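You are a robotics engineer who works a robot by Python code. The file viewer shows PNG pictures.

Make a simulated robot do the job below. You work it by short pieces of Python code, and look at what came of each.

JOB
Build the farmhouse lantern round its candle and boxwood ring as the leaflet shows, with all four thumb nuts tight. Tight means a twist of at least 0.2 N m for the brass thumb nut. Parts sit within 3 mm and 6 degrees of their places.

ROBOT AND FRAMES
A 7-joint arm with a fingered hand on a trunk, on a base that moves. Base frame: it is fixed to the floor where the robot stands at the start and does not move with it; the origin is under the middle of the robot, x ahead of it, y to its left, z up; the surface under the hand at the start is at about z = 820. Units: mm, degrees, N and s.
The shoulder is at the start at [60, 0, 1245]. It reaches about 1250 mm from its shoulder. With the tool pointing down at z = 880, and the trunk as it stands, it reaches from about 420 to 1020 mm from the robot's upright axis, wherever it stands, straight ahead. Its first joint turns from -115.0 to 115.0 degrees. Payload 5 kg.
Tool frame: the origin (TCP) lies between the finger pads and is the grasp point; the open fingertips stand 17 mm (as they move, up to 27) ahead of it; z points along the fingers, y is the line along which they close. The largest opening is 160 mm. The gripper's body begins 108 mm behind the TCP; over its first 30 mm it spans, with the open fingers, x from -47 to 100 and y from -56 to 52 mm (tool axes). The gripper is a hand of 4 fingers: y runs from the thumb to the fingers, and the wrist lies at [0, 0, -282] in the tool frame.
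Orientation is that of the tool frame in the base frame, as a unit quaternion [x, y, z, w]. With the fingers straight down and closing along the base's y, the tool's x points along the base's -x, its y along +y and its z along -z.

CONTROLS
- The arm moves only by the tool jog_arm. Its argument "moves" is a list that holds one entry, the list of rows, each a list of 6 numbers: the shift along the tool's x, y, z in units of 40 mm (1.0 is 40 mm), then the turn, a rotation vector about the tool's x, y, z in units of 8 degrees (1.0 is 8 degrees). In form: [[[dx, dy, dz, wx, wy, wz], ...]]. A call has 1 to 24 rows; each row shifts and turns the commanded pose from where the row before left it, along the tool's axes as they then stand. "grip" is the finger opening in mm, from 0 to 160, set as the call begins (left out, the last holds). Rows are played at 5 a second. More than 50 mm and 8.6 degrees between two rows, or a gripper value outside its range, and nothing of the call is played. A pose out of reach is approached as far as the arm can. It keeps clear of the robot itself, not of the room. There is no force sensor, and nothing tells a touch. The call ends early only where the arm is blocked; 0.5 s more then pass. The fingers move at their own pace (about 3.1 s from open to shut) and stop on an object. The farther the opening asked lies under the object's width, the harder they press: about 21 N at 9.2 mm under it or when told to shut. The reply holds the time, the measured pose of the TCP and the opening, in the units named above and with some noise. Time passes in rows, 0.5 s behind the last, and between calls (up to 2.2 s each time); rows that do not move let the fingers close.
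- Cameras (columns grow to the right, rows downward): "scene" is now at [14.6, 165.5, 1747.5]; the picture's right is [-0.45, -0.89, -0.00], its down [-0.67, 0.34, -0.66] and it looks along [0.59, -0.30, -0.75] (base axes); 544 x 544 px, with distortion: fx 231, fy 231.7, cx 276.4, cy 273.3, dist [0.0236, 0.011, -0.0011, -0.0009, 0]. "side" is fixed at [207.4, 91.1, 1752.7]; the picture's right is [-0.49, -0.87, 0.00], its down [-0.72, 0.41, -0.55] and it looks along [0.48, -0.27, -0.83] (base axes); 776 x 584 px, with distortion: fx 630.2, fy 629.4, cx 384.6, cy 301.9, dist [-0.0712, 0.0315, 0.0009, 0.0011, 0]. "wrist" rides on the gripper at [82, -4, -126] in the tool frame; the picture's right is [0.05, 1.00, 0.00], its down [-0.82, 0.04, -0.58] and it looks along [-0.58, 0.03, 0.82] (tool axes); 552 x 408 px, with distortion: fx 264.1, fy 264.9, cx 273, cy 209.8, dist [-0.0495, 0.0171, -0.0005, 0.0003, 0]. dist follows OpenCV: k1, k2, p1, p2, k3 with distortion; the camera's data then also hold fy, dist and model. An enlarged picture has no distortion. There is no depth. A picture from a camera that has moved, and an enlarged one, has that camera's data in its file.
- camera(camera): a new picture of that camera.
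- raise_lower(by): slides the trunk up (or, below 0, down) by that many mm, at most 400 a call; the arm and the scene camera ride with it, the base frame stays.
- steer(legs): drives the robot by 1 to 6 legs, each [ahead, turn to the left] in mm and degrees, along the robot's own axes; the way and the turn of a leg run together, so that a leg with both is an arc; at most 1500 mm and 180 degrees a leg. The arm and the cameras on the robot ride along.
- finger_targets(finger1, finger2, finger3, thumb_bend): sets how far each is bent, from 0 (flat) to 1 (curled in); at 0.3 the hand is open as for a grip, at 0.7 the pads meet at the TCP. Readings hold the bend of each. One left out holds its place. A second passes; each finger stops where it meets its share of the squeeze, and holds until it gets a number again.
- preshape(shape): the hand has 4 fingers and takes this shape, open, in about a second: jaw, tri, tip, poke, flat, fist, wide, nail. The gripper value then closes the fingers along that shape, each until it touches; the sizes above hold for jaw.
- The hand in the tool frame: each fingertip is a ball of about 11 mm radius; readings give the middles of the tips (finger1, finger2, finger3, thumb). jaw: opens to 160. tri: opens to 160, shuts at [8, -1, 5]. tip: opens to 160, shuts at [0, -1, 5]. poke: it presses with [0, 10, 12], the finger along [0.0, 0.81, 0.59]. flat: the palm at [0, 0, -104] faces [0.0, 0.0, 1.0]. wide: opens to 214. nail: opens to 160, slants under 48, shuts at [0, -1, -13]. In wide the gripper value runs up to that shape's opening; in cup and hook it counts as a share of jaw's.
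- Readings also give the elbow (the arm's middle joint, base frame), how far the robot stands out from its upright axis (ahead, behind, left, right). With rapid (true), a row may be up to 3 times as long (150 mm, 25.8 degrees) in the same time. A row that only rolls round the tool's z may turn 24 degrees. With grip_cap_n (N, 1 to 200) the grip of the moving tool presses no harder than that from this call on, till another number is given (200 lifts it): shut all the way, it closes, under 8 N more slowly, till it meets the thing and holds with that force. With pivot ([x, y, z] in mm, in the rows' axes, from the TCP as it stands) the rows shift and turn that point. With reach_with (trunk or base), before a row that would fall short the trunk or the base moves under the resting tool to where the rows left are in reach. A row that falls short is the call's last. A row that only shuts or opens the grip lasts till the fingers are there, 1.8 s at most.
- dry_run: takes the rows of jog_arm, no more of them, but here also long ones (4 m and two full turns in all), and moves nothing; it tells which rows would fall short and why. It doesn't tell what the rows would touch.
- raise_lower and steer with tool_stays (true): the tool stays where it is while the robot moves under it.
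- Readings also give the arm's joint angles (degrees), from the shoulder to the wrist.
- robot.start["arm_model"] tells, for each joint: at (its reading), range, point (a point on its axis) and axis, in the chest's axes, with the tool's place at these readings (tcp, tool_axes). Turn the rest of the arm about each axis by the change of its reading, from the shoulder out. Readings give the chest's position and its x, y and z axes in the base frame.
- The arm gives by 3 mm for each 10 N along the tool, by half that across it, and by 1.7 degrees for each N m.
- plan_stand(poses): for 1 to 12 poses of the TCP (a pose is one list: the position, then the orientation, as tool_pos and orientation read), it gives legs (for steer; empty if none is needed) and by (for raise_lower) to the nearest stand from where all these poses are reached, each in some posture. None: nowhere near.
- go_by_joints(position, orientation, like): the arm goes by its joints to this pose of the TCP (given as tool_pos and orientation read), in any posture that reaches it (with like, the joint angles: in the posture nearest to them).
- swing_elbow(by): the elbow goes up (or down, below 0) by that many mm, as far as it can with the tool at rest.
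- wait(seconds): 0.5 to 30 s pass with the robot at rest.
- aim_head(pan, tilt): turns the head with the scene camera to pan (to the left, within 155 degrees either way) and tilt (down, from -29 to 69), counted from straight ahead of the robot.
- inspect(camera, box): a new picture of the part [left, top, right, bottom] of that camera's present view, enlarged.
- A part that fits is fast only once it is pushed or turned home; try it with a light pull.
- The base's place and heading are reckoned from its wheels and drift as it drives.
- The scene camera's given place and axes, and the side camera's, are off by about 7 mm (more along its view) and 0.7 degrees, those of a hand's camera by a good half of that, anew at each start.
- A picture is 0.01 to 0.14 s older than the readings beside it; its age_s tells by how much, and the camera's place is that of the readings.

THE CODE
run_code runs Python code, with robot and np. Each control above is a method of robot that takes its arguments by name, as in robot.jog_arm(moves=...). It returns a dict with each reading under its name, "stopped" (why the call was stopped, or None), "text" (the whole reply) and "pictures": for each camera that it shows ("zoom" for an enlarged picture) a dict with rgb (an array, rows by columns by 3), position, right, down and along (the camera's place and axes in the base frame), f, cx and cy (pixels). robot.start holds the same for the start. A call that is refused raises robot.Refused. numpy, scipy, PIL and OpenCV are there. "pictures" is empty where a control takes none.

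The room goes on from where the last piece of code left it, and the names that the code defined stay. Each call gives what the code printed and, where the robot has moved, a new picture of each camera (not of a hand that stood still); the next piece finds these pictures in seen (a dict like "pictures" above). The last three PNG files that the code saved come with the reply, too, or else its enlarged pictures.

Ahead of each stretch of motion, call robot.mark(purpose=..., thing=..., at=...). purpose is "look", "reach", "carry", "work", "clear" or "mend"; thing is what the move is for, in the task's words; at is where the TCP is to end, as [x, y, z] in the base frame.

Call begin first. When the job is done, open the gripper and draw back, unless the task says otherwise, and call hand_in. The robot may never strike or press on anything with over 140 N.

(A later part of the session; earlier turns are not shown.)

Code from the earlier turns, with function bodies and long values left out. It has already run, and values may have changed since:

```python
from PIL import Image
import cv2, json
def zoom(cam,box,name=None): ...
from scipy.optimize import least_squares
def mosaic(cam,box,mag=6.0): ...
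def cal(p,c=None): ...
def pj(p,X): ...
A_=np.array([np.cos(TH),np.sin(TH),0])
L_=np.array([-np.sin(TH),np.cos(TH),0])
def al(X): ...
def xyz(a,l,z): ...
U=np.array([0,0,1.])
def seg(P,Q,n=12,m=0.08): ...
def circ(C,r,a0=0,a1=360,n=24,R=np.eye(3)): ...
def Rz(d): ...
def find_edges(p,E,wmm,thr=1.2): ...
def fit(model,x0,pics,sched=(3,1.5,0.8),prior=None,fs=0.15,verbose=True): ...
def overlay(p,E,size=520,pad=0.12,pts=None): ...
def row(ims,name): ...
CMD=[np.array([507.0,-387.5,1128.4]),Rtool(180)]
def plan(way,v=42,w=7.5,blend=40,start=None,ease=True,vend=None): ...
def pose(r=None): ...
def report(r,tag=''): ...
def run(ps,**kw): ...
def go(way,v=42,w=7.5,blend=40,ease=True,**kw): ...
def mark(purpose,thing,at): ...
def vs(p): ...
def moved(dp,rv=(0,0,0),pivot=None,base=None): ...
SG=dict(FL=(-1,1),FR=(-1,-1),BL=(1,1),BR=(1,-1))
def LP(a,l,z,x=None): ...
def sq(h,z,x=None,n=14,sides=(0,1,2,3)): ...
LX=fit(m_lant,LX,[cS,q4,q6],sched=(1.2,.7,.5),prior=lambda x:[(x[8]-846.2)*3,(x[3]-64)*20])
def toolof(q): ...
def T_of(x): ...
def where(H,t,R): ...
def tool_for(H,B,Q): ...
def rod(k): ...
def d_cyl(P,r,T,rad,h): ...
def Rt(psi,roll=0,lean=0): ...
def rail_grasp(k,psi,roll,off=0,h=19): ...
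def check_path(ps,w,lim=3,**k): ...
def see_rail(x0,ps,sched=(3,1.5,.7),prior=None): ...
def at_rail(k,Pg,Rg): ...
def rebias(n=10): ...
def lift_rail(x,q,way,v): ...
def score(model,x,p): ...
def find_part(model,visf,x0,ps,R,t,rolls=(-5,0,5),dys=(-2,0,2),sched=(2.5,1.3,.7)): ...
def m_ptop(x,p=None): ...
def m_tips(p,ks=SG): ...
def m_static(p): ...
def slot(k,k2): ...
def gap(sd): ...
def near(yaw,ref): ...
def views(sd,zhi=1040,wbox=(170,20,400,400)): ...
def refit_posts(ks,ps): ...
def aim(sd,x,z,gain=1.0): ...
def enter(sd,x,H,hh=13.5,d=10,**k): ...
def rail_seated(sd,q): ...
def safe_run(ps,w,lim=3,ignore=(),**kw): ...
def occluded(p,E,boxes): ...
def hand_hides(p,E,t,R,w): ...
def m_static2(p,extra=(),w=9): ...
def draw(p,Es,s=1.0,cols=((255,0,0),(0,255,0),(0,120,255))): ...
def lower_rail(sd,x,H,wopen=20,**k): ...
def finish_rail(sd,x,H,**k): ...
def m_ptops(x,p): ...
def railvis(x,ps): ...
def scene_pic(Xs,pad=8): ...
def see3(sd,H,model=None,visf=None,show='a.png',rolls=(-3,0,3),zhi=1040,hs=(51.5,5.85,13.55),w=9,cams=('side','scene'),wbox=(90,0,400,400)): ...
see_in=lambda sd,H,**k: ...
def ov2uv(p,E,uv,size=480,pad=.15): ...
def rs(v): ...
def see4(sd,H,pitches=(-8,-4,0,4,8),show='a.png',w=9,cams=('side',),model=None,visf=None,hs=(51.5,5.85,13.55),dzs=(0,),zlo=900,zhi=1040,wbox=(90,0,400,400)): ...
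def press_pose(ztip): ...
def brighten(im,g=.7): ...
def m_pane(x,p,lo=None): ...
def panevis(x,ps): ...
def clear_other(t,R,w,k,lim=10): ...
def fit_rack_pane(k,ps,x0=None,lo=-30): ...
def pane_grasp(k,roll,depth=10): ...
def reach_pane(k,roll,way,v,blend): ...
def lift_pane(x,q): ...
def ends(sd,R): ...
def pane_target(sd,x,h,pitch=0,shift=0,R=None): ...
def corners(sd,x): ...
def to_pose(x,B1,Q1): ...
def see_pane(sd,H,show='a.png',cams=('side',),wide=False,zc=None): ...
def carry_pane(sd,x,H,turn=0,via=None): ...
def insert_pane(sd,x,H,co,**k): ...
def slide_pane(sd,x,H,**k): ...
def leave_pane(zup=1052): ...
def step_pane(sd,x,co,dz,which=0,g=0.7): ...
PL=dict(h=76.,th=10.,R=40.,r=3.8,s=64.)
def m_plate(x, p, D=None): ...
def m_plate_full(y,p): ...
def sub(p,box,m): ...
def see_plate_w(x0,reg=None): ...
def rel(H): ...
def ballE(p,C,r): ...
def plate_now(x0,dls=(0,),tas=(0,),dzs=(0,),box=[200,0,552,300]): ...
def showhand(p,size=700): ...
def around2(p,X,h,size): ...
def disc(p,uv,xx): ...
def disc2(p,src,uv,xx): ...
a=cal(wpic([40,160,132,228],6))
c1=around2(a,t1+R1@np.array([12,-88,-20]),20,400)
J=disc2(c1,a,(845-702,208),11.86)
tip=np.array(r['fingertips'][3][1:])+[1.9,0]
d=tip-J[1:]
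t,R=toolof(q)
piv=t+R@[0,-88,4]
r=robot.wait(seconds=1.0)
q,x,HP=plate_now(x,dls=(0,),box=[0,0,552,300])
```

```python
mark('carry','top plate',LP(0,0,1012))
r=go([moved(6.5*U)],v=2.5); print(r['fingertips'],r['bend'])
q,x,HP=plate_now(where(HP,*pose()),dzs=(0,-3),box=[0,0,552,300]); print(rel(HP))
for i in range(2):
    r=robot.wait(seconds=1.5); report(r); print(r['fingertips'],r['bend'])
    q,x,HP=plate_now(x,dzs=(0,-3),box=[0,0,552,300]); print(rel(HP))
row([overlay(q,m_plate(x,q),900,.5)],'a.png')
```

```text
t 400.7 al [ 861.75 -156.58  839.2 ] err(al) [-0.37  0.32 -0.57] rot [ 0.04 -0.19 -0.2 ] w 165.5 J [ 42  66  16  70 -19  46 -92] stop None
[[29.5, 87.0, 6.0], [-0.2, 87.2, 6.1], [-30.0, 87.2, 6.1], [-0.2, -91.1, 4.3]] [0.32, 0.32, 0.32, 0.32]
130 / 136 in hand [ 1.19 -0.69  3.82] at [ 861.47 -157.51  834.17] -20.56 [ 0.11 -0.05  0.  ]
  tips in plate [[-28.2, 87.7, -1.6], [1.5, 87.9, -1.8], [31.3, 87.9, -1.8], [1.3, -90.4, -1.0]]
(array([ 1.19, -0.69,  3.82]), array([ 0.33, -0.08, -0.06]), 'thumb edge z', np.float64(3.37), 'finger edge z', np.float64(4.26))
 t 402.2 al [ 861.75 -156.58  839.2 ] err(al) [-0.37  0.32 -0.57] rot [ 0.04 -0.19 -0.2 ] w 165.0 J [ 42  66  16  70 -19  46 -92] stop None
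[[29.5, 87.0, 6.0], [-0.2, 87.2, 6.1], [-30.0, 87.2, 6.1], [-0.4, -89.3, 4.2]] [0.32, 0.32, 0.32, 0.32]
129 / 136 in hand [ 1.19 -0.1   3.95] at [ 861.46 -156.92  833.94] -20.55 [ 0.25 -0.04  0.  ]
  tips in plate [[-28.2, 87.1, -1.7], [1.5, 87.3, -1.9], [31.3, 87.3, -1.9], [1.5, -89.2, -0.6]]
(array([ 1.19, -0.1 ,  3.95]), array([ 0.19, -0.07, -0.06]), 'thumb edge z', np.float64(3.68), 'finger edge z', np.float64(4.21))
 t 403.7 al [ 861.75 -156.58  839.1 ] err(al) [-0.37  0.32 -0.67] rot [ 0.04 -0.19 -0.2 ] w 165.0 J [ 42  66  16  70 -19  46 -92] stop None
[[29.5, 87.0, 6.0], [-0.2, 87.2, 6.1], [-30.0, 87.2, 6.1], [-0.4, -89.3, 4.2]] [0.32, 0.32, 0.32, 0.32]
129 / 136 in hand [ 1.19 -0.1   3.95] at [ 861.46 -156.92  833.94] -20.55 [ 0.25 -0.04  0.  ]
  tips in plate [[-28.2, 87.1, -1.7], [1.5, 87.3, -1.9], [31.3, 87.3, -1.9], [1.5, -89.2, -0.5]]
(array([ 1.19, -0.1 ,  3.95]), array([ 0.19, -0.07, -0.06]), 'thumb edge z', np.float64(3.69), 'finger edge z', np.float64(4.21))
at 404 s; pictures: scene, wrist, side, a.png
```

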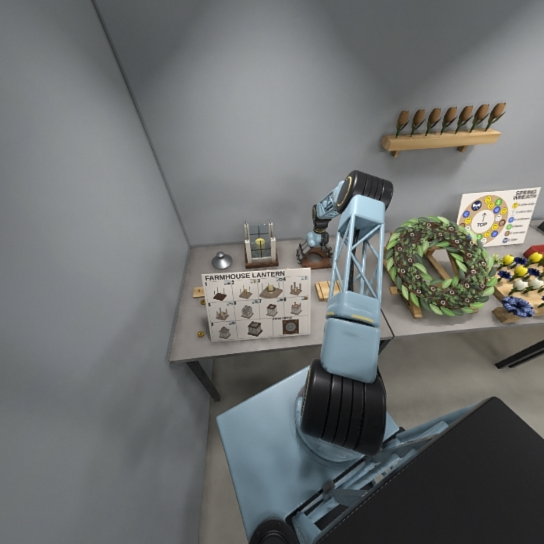

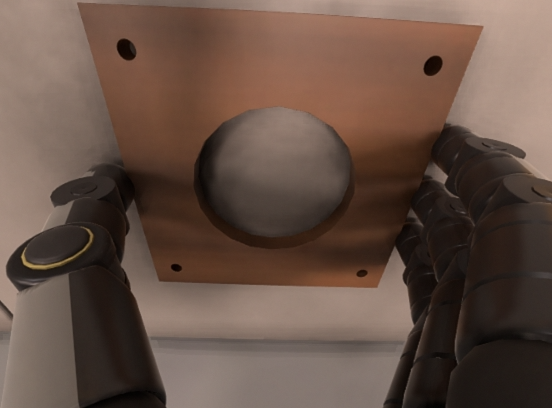

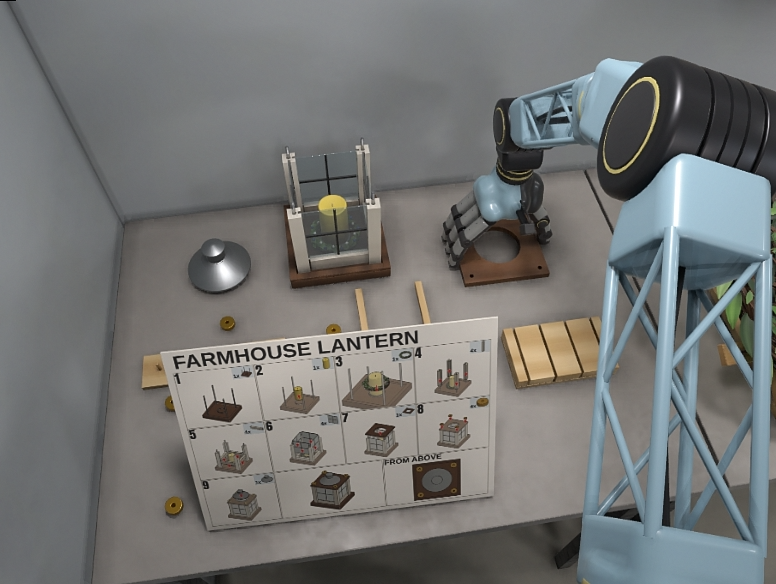

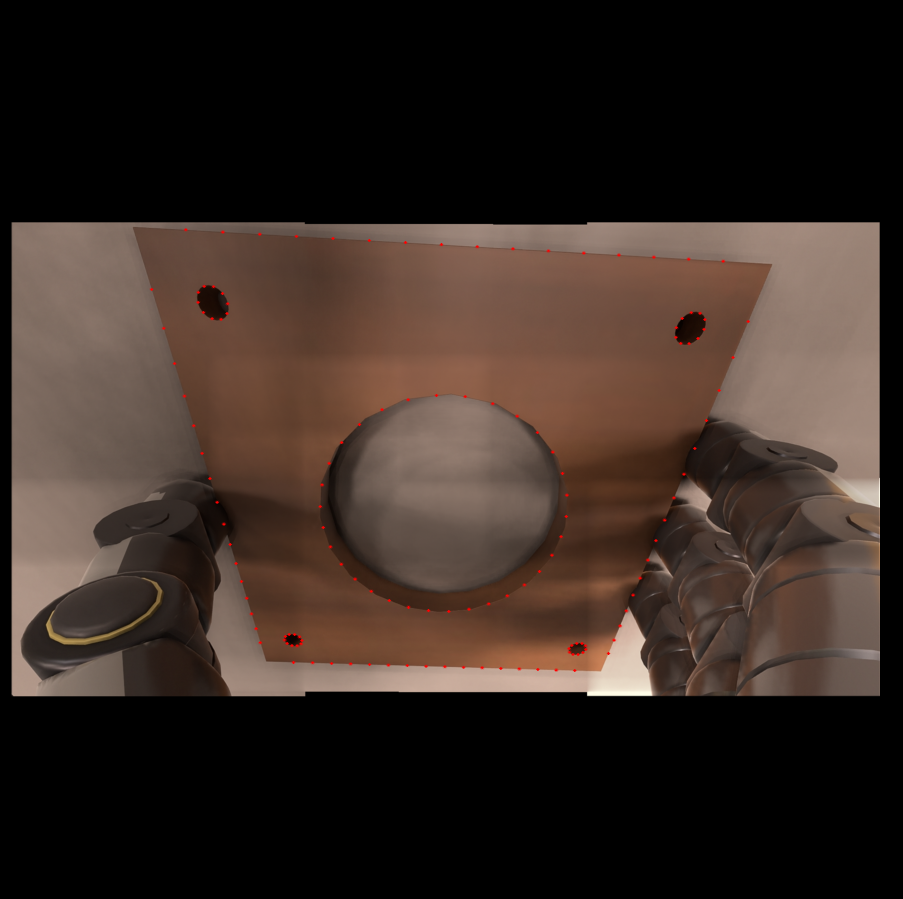

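```python
pS=cal(mosaic('side',[440,200,560,300],6)); xs=fit(m_plate,x,[pS],sched=(3,1.5,.8,.5)); print('side',al(xs[:3]),xs[3],al(np.r_[xs[4:6],0]))
xj=fit(m_plate,np.r_[xs[:3],x[3:]],[pS],sched=(.8,.5),prior=lambda y:[(al(y[:3])[0]-al(x[:3])[0])*3]); print('side, a fixed',al(xj[:3]))
row([overlay(pS,m_plate(xs,pS),800,.1)],'a.png')
```

```text
side found 91 / 136 inl 80 med 0.07
side [ 862.97 -157.74  832.32] -20.77528552136383 [-0.06  0.03  0.  ]
  side found 90 / 136 inl 78 med 0.04
side, a fixed [ 861.47 -156.8   834.76]
at 404 s; pictures: a.png
```

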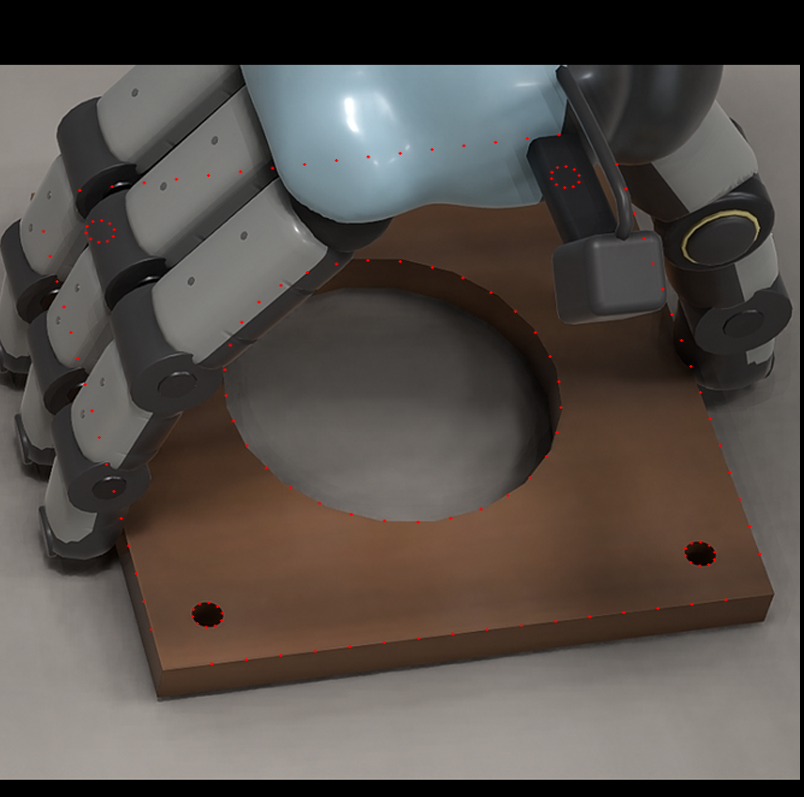

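```python
r=go([moved(6*U)],v=2.5); print(r['fingertips'],r['bend'])
q,x,HP=plate_now(where(HP,*pose()),dzs=(0,-3,-6),box=[0,0,552,300]); print(rel(HP))
for i in range(1):
    r=robot.wait(seconds=2); report(r); print(r['fingertips'],r['bend'])
    q,x,HP=plate_now(x,dzs=(0,-3,-6),box=[0,0,552,300]); print(rel(HP))
row([overlay(q,m_plate(x,q),700,.5),zoom('side',[440,190,570,288])['rgb']],'a.png')
```

```text
t 404.9 al [ 861.71 -156.48  843.9 ] err(al) [-0.4   0.41 -1.87] rot [ 0.04 -0.19 -0.2 ] w 165.0 J [ 42  65  16  71 -19  46 -92] stop None
[[29.5, 87.0, 6.0], [-0.2, 87.2, 6.1], [-30.0, 87.2, 6.1], [-0.4, -89.3, 4.2]] [0.32, 0.32, 0.32, 0.32]
128 / 136 in hand [ 1.19 -0.1   3.95] at [ 860.94 -158.71  841.61] -20.6 [ 0.3  -0.16  0.  ]
  tips in plate [[-28.2, 87.1, -1.7], [1.5, 87.3, -1.9], [31.3, 87.3, -1.9], [1.5, -89.2, -0.5]]
(array([ 1.19, -0.1 ,  3.95]), array([ 0.18, -0.07, -0.06]), 'thumb edge z', np.float64(3.7), 'finger edge z', np.float64(4.2))
 t 406.9 al [ 862.01 -156.69  844.3 ] err(al) [-0.11  0.2  -1.47] rot [ 0.04 -0.19 -0.2 ] w 165.0 J [ 42  65  16  71 -19  47 -92] stop None
[[29.5, 87.0, 6.0], [-0.2, 87.2, 6.1], [-30.0, 87.2, 6.1], [-0.4, -89.3, 4.2]] [0.32, 0.32, 0.32, 0.32]
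128 / 136 in hand [ 1.19 -0.1   3.95] at [ 861.21 -158.94  842.  ] -20.6 [ 0.29 -0.15  0.  ]
  tips in plate [[-28.2, 87.1, -1.7], [1.5, 87.3, -1.9], [31.3, 87.3, -1.9], [1.5, -89.2, -0.5]]
(array([ 1.19, -0.1 ,  3.95]), array([ 0.18, -0.07, -0.06]), 'thumb edge z', np.float64(3.7), 'finger edge z', np.float64(4.21))
at 407 s; pictures: scene, wrist, side, a.png
```

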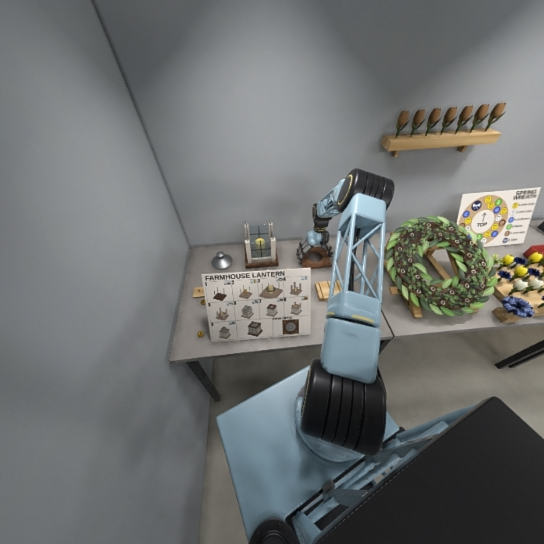

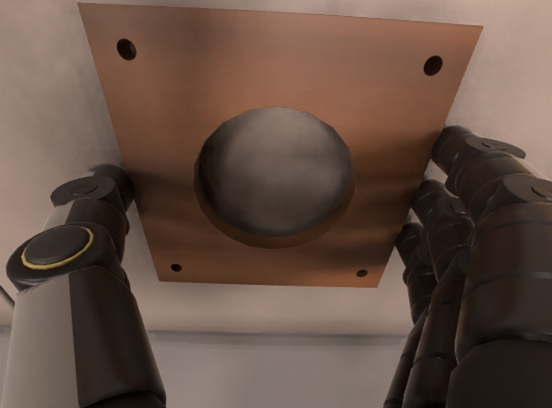

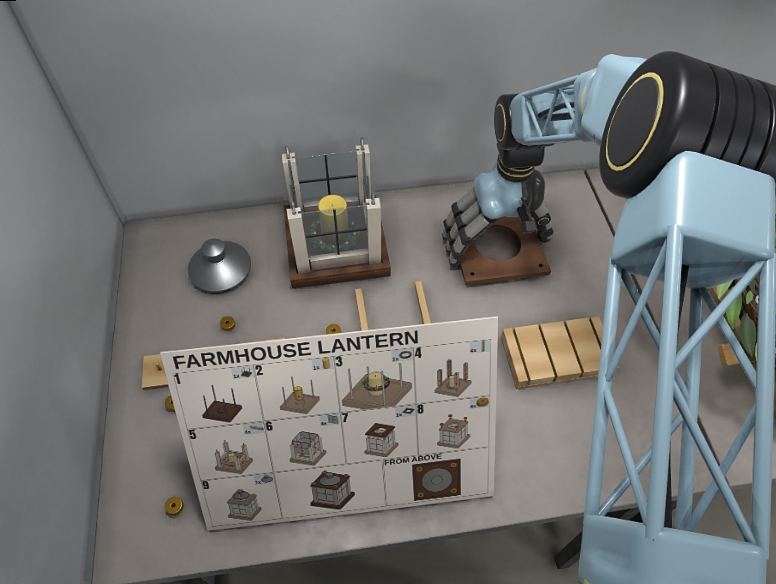

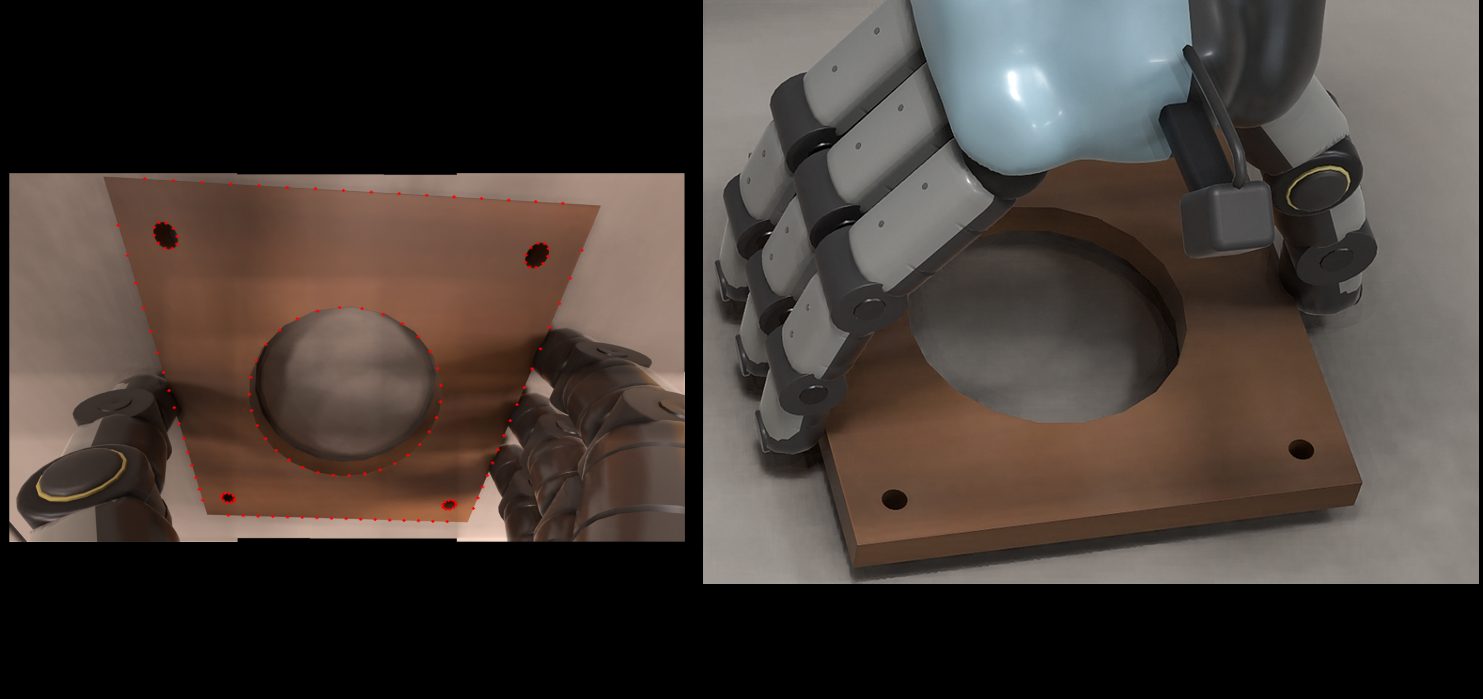

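```python
Qf=Rz(LX[2]); Cl=LP(0,0,0)[:2]
tf,Rf=tool_for(HP,np.r_[Cl,1021.9+11.9+4.5],Qf); tf=tf+1.0*U
way=[(CMD[0]+30*U,CMD[1]),(xyz(885,-105,1050),Rf),(tf+8*U-25*L_,Rf),(tf,Rf)]
ps=plan(way,v=[10,20,22,9],w=2,blend=[15,60,15,0]); print(len(ps))
# clearance of the plate's underside over the rod tips
for t,R in ps:
    B=t+R@HP[0]
    if al(B)[1]>77-3-79-25: assert B[2]-11.9>1021.9+4,(al(B))
r=run(ps); print(r['fingertips'])
q,x,HP=plate_now(where(HP,*pose()),box=[0,0,552,300]); print(rel(HP))
pS=cal(mosaic('side',[270,105,400,290],6)); row([overlay(q,m_plate(x,q),700,.5),overlay(pS,m_plate(x,pS),800,.5)],'a.png')
```

```text
28
 t 413.3 al [ 914.19  140.44 1042.9 ] err(al) [-0.21 -0.72 -0.35] rot [-0.07 -0.05 -0.33] w 165.0 J [ 22  56  18  62 -16  64 -74] stop None
[[29.5, 87.0, 6.0], [-0.2, 87.2, 6.1], [-30.0, 87.2, 6.1], [-0.4, -89.3, 4.2]]
129 / 136 in hand [ 1.1  -0.06  4.03] at [ 912.27  141.13 1038.61] -20.6 [-0.24 -0.02  0.  ]
  tips in plate [[-28.3, 87.1, -1.7], [1.4, 87.3, -1.8], [31.2, 87.2, -1.9], [1.4, -89.2, -0.4]]
(array([ 1.1 , -0.06,  4.03]), array([ 0.15, -0.06, -0.06]), 'thumb edge z', np.float64(3.82), 'finger edge z', np.float64(4.23))
at 413 s; pictures: scene, wrist, side, a.png
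```

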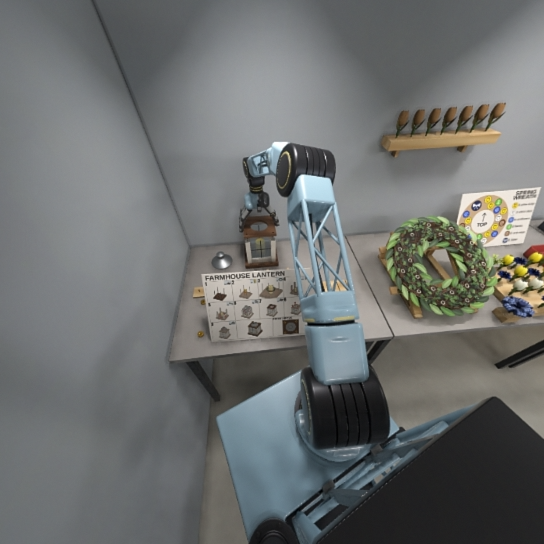

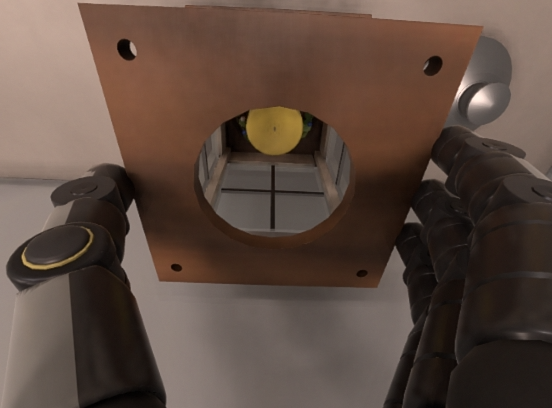

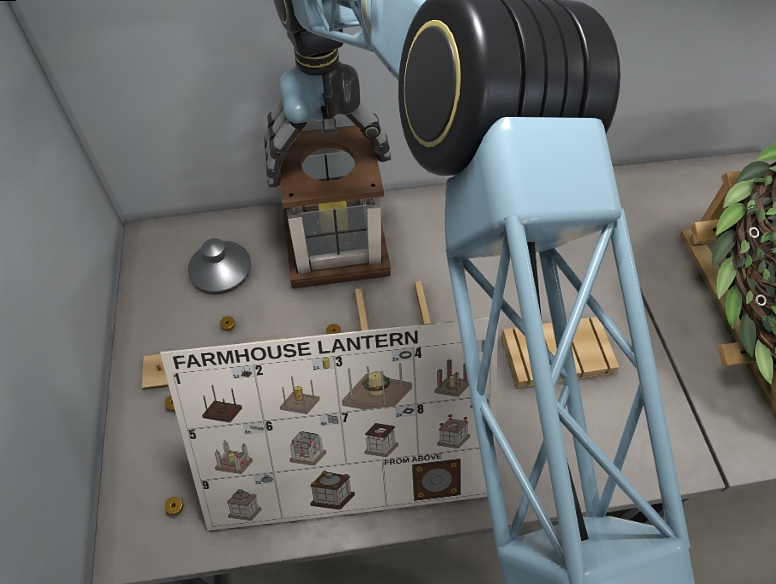

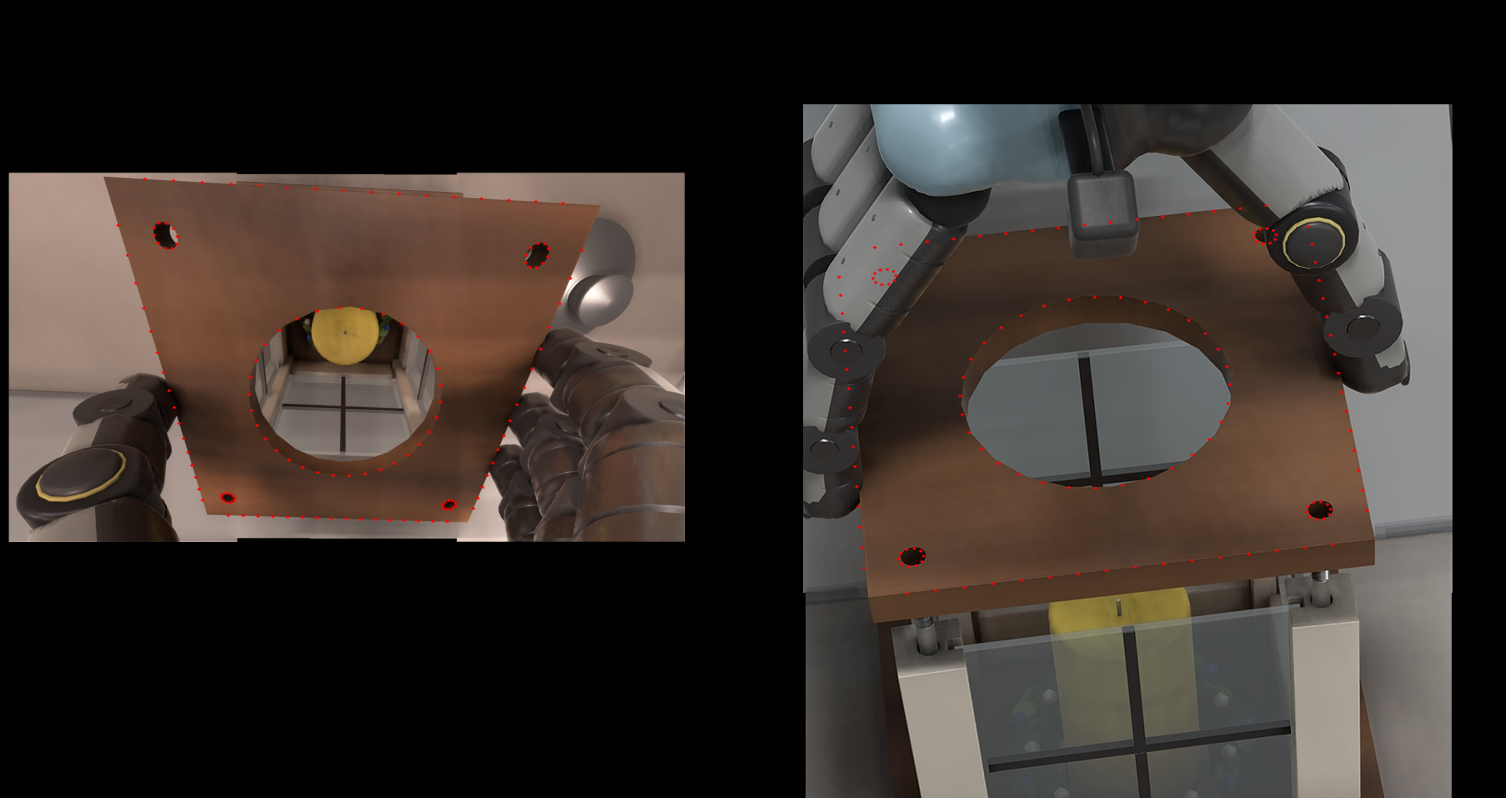

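```python
def m_plate2(x,p):
    B,Q=T_of(x); h=PL['h']; E=[m_plate(x,p),seg(B+Q@[-h,h,-11.9],B+Q@[-h,-h,-11.9],16),circ(B-11.9*Q[:,2],PL['R'],-50,50,n=12,R=Q)]
    return np.vstack(E)
def see_top(x,show='a.png'):
    q,xw,H=plate_now(x,box=[0,0,552,300]); pS=cal(mosaic('side',[270,118,400,216],6))
    E0=m_plate2(xw,pS); t,R=toolof(q)
    xs=fit(m_plate2,xw,[pS],sched=(2,1,.6),verbose=False); t_,n,ok,mm=find_edges(pS,m_plate2(xs,pS),.6); good=ok&(abs(((pj(pS,m_plate2(xs,pS)[:,:3])-t_)*n).sum(1)*mm)<.2)
    ES=np.vstack([circ(LP(0,0,LX[9]),LX[10],-120,120,n=30),sq(LX[6],LX[5],n=24,sides=(0,)),sq(LX[7],LX[5],n=20,sides=(0,))])
    def camof(y):
        B0,Q0=T_of(xw); B,Q=T_of(y); D=Q@Q0.T; o=dict(q); o['position']=B+D@(q['position']-B0)
        for k in('right','down','along'): o[k]=D@q[k]
        return o
    y=xs.copy(); y[:3]=(xs[:3]+xw[:3])/2
    for w in (2,1,.6):
        T1=find_edges(pS,m_plate2(y,pS),w); T2=find_edges(camof(y),ES,w)
        def rs(y):
            a=(((pj(pS,m_plate2(y,pS)[:,:3])-T1[0])*T1[1]).sum(1)*T1[3])[T1[2]&good]; b=(((pj(camof(y),ES[:,:3])-T2[0])*T2[1]).sum(1)*T2[3])[T2[2]]
            return np.r_[a,b*.5,(y[:3]-xw[:3])*.15,(y[3:]-xw[3:])*1.5]
        y=least_squares(rs,y,loss='cauchy',f_scale=max(.15,w/5)).x
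    print('  side only',al(xs[:3]),xs[3].round(2),al(np.r_[xs[4:6],0])[:2],'n',good.sum(),'\n  joint    ',al(y[:3]),y[3].round(2),al(np.r_[y[4:6],0])[:2])
    B,Q=T_of(y); off={}
    for k,(a,b) in SG.items():
        Hh=B+Q@[64*a,64*b,-11.9]; off[k]=al(Hh-rod(k))
    print('  holes - rod tips',{k:v.round(2).tolist() for k,v in off.items()})
    if show: row([overlay(camof(y),ES,600,.3),overlay(pS,m_plate2(y,pS),700,.1)],show)
    return y,H,off
print(SG)
x,HP,off=see_top(x)
```

```text
{'FL': (-1, 1), 'FR': (-1, -1), 'BL': (1, 1), 'BR': (1, -1)}
128 / 136 in hand [ 1.1  -0.05  4.03] at [ 912.27  141.13 1038.61] -20.6 [-0.24 -0.02  0.  ]
  tips in plate [[-28.3, 87.1, -1.7], [1.4, 87.3, -1.8], [31.2, 87.2, -1.9], [1.4, -89.2, -0.4]]
  side only [ 912.83  140.4  1038.65] -20.62 [-0.23 -0.13] n 112 
  joint     [ 912.68  140.4  1038.78] -20.62 [-0.23 -0.1 ]
  holes - rod tips {'FL': [-0.19, -0.39, 4.62], 'FR': [-0.82, -0.39, 5.14], 'BL': [-0.18, -1.02, 4.85], 'BR': [-0.81, -1.02, 5.37]}
at 413 s; pictures: a.png
```

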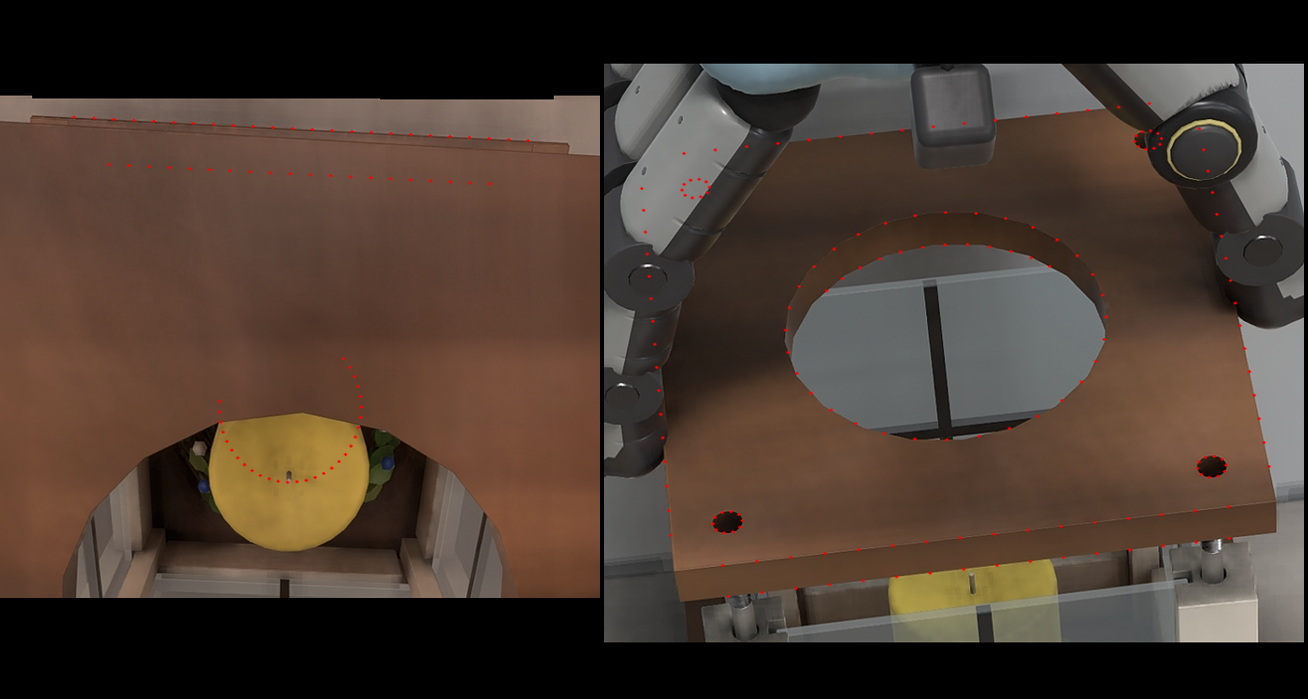

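```python
B,Q=T_of(x); w=moved(0.4*A_+0.5*L_-4.0*U,0.25*U+0.15*A_,B)
r=go([w],v=2,w=1,ease=False)
x,HP,off=see_top(where(HP,*pose()),None); print(rel(HP))
```

```text
t 414.4 al [ 914.69  141.38 1039.  ] err(al) [-0.11 -0.27 -0.26] rot [ 0.03 -0.12 -0.13] w 165.0 J [ 22  57  18  62 -16  64 -74] stop None
127 / 136 in hand [ 1.09 -0.07  4.02] at [ 913.53  139.81 1035.63] -20.22 [ 0.08 -0.    0.  ]
  tips in plate [[-28.3, 87.1, -1.7], [1.4, 87.3, -1.9], [31.2, 87.2, -1.9], [1.4, -89.2, -0.4]]
  side only [ 913.46  141.37 1034.84] -20.06 [ 0.28 -0.12] n 112 
  joint     [ 913.25  141.36 1035.04] -20.09 [ 0.26 -0.1 ]
  holes - rod tips {'FL': [-0.21, 0.08, 1.42], 'FR': [0.34, 0.08, 0.84], 'BL': [-0.22, 0.63, 1.66], 'BR': [0.34, 0.64, 1.08]}
(array([ 1.09, -0.07,  4.02]), array([ 0.14, -0.04, -0.07]), 'thumb edge z', np.float64(3.84), 'finger edge z', np.float64(4.21))
at 414 s; pictures: scene, wrist, side, 1664_zoom.png, 1665_zoom.png, 1666_zoom.png
```

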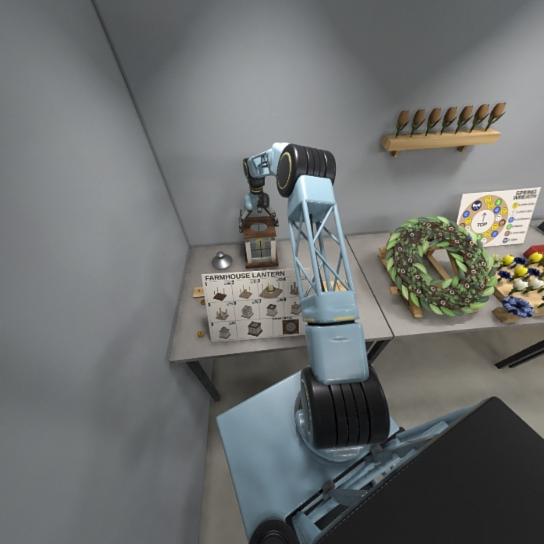

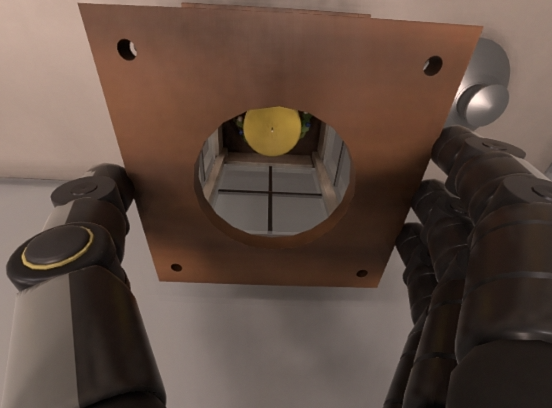

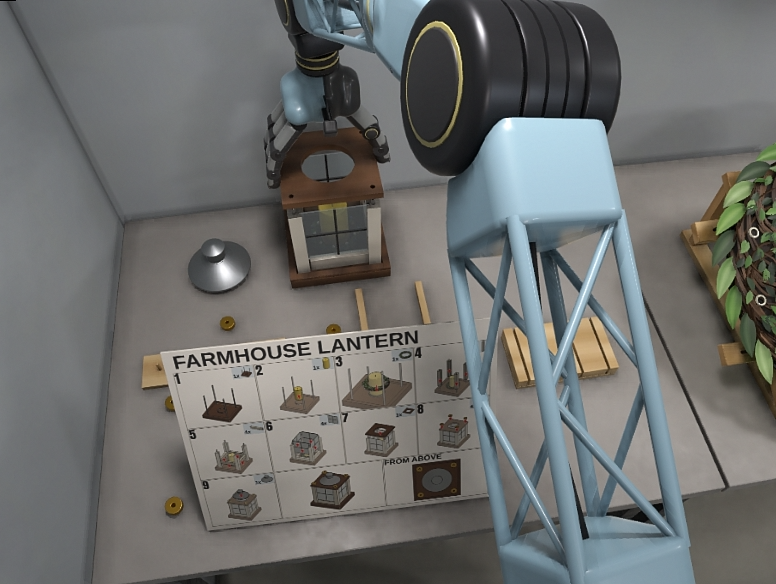

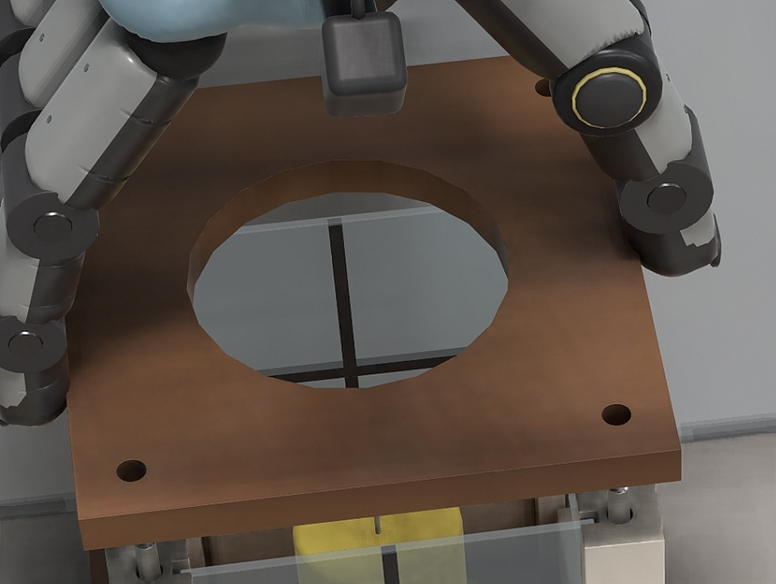

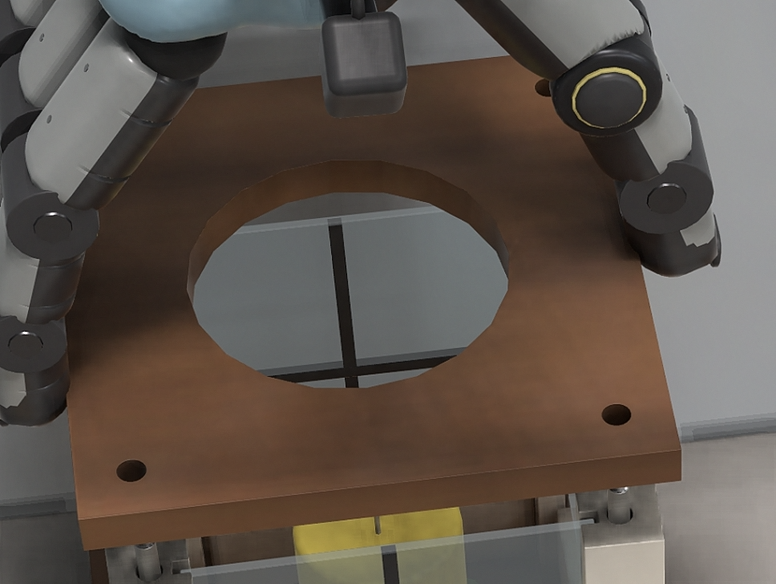

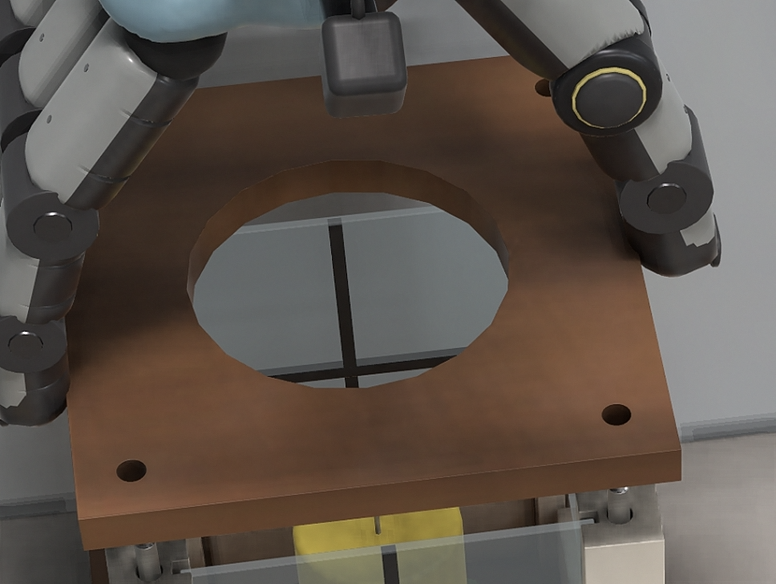

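```python
B,Q=T_of(x); r=go([moved(-5.5*U,-0.08*U,B)],v=2,w=1,ease=False)
x,HP,off=see_top(where(HP,*pose()),'a.png'); print(rel(HP))
```

```text
t 415.3 al [ 913.15  140.37 1033.2 ] err(al) [-1.65 -1.29 -0.56] rot [-0.11 -0.03 -0.16] w 165.0 J [ 22  57  18  62 -16  64 -74] stop None
128 / 136 in hand [ 1.1  -0.07  4.04] at [ 912.83  141.55 1029.77] -20.28 [ 0.04 -0.12  0.  ]
  tips in plate [[-28.3, 87.1, -1.7], [1.4, 87.3, -1.9], [31.2, 87.2, -1.9], [1.4, -89.2, -0.4]]
  side only [ 912.93  141.65 1029.57] -20.26 [ 0.05 -0.09] n 106 
  joint     [ 912.71  141.66 1029.78] -20.26 [ 0.06 -0.08]
  holes - rod tips {'FL': [-0.56, 0.53, -4.03], 'FR': [-0.39, 0.53, -4.17], 'BL': [-0.57, 0.7, -3.86], 'BR': [-0.39, 0.71, -4.0]}
(array([ 1.1 , -0.07,  4.04]), array([ 0.14, -0.05, -0.07]), 'thumb edge z', np.float64(3.85), 'finger edge z', np.float64(4.23))
at 415 s; pictures: scene, wrist, side, a.png
```

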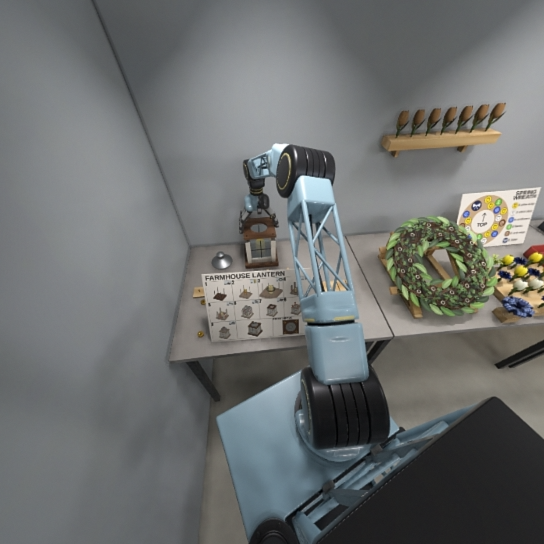

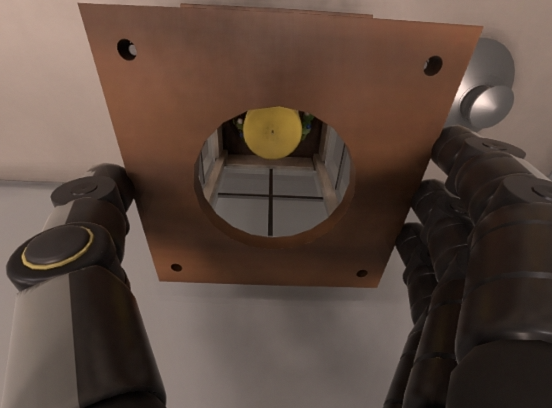

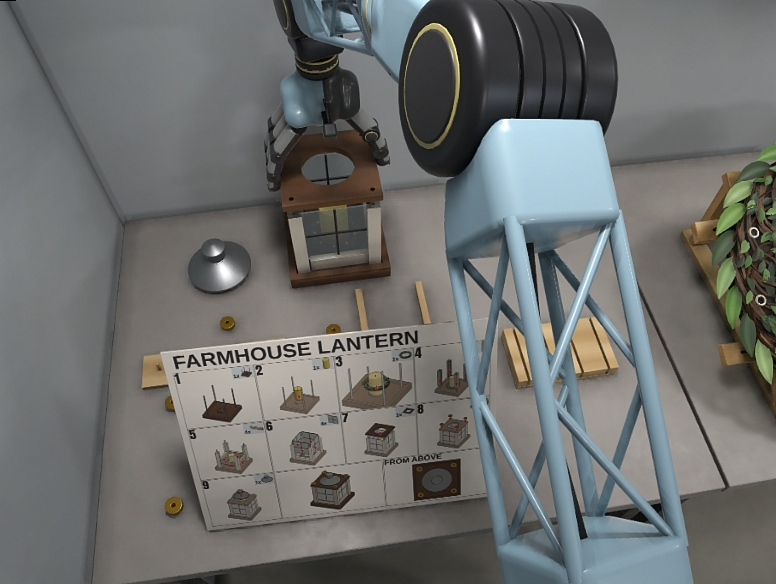

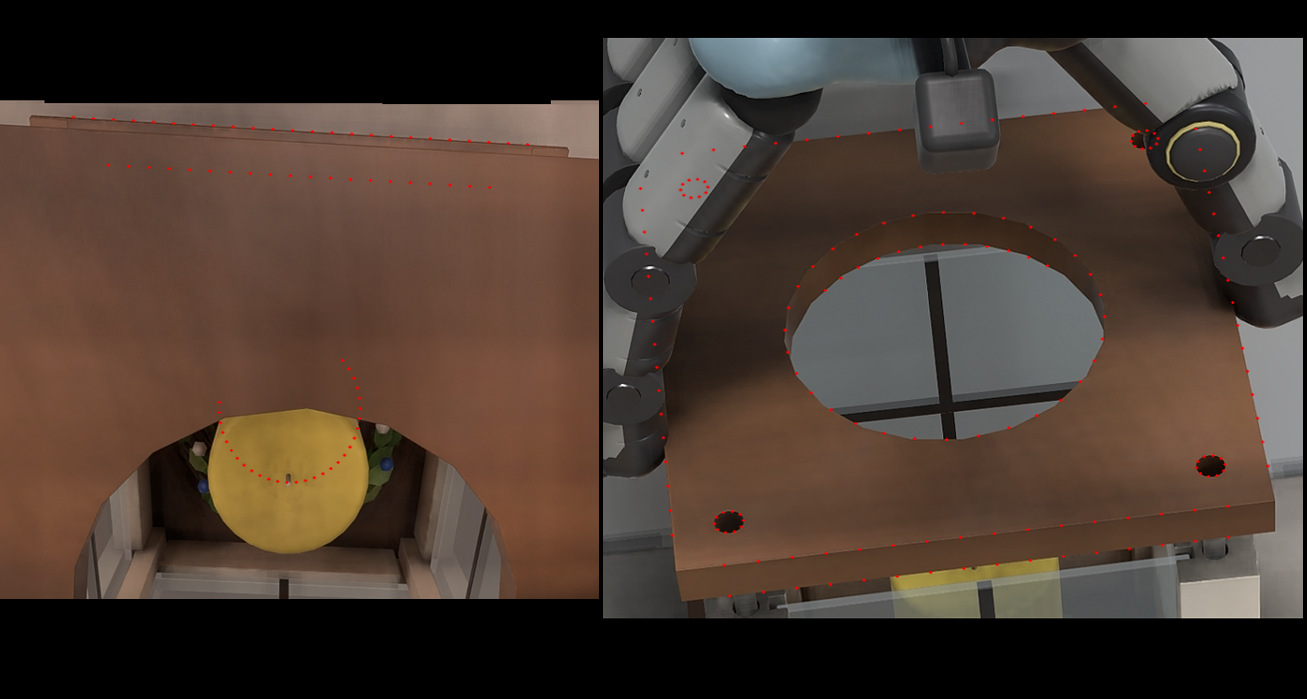

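```python
w=moved(0.3*A_-0.35*L_-17*U); r=go([w,(w[0]-6.3*U,w[1])],v=[4.5,2],blend=2)
x,HP,off=see_top(where(HP,*pose()),'a.png'); print(rel(HP))
```

```text
t 417.4 al [ 913.97  141.   1010.9 ] err(al) [-1.12 -0.3   0.44] rot [-0.11 -0.03 -0.16] w 165.1 J [ 22  58  17  62 -16  62 -74] stop None
121 / 136 in hand [ 1.13 -0.09  3.78] at [ 914.11  140.91 1008.14] -20.26 [-0.01 -0.06  0.  ]
  tips in plate [[-28.3, 87.1, -2.0], [1.4, 87.3, -2.1], [31.2, 87.3, -2.1], [1.4, -89.2, -0.7]]
  side only [ 913.28  140.97 1007.71] -20.24 [ 0.02 -0.07] n 99 
  joint     [ 913.06  140.97 1007.93] -20.25 [ 0.05 -0.04]
  holes - rod tips {'FL': [-0.23, -0.17, -25.85], 'FR': [-0.04, -0.17, -25.97], 'BL': [-0.23, 0.02, -25.75], 'BR': [-0.05, 0.02, -25.87]}
(array([ 1.13, -0.09,  3.78]), array([ 0.16,  0.02, -0.06]), 'thumb edge z', np.float64(3.56), 'finger edge z', np.float64(4.01))
at 417 s; pictures: scene, wrist, side, a.png
```

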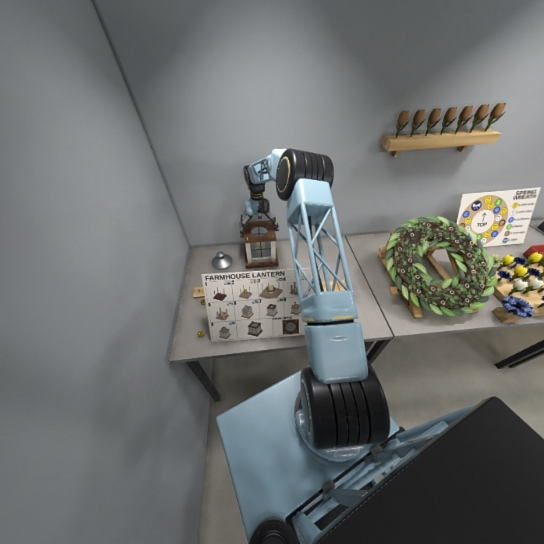

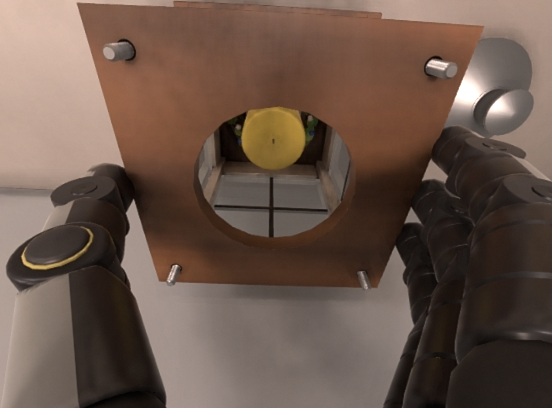

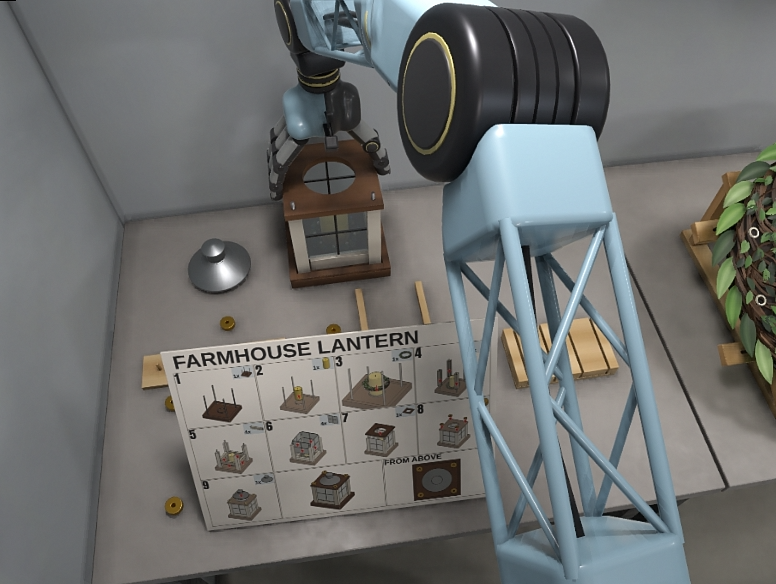

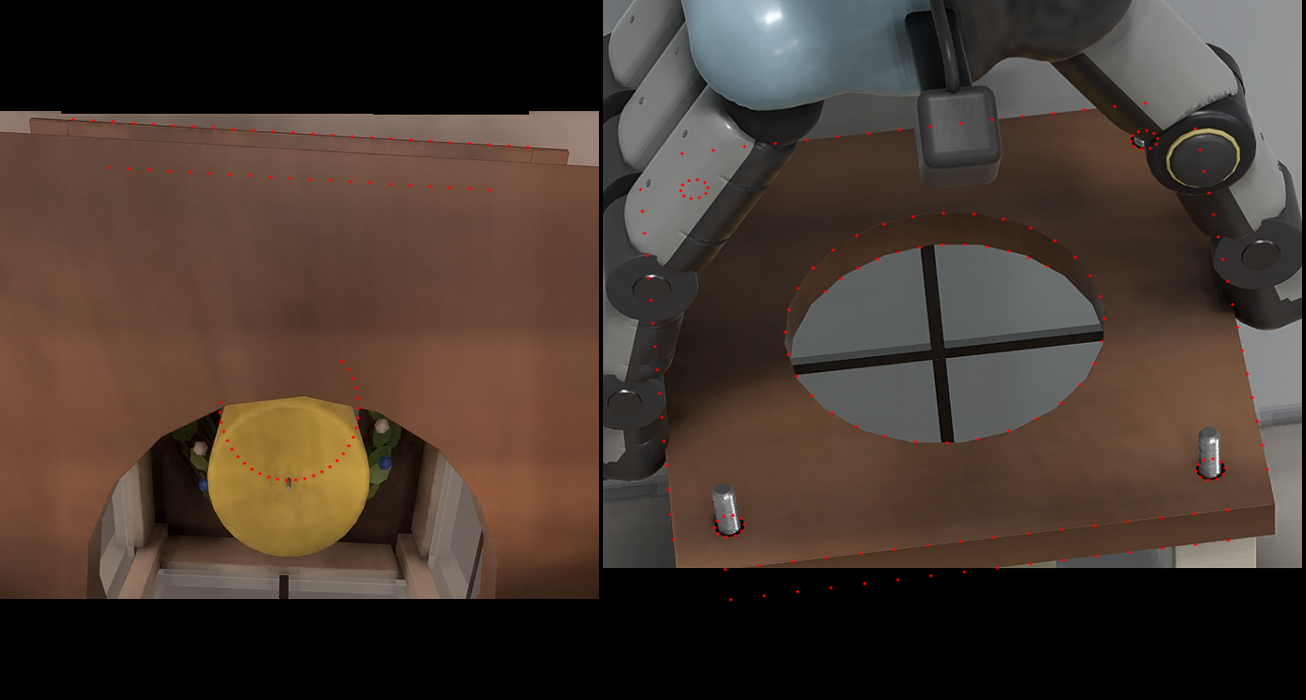

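```python
XTOP=x.copy()
sA=cal(mosaic('side',[165,275,295,373],6)); sB=cal(mosaic('side',[110,450,240,548],6)); sC=cal(mosaic('side',[110,350,240,448],6)); sD=cal(mosaic('side',[270,280,400,378],6))
N0={'nut1':xyz(456.1,427.3,833),'nut2':xyz(623.4,433.1,833),'nut3':xyz(758,342,833),'nut4':xyz(719.6,164.6,833)}
ims=[around2(p,N0[k],25,380)['rgb'][:376,:376] for p,k in ((sB,'nut1'),(sC,'nut2'),(sA,'nut3'),(sD,'nut4'))]
row(ims,'a.png')
ims=[]
for nm in ['N4a','W11','W12','W13','W14','W15','W9']:
    p=cal(globals()[nm])
    for k in N0:
        u=pj(p,N0[k][None])[0]; Hh,Ww=p['rgb'].shape[:2]
        if 20<u[0]<Ww-20 and 20<u[1]<Hh-20 and (N0[k]-p['position'])@p['along']>0:
            im=around2(p,N0[k],25,260)['rgb'][:256,:256].copy(); cv2.putText(im,nm+k,(3,20),0,.7,(255,255,255),2); ims.append(im)
print(len(ims)); 
while len(ims)%6: ims.append(np.zeros((256,256,3),np.uint8))
Image.fromarray(np.vstack([np.hstack(ims[i:i+6]) for i in range(0,len(ims),6)])).save('b.png')
```

```text
14
at 417 s; pictures: a.png, b.png
```

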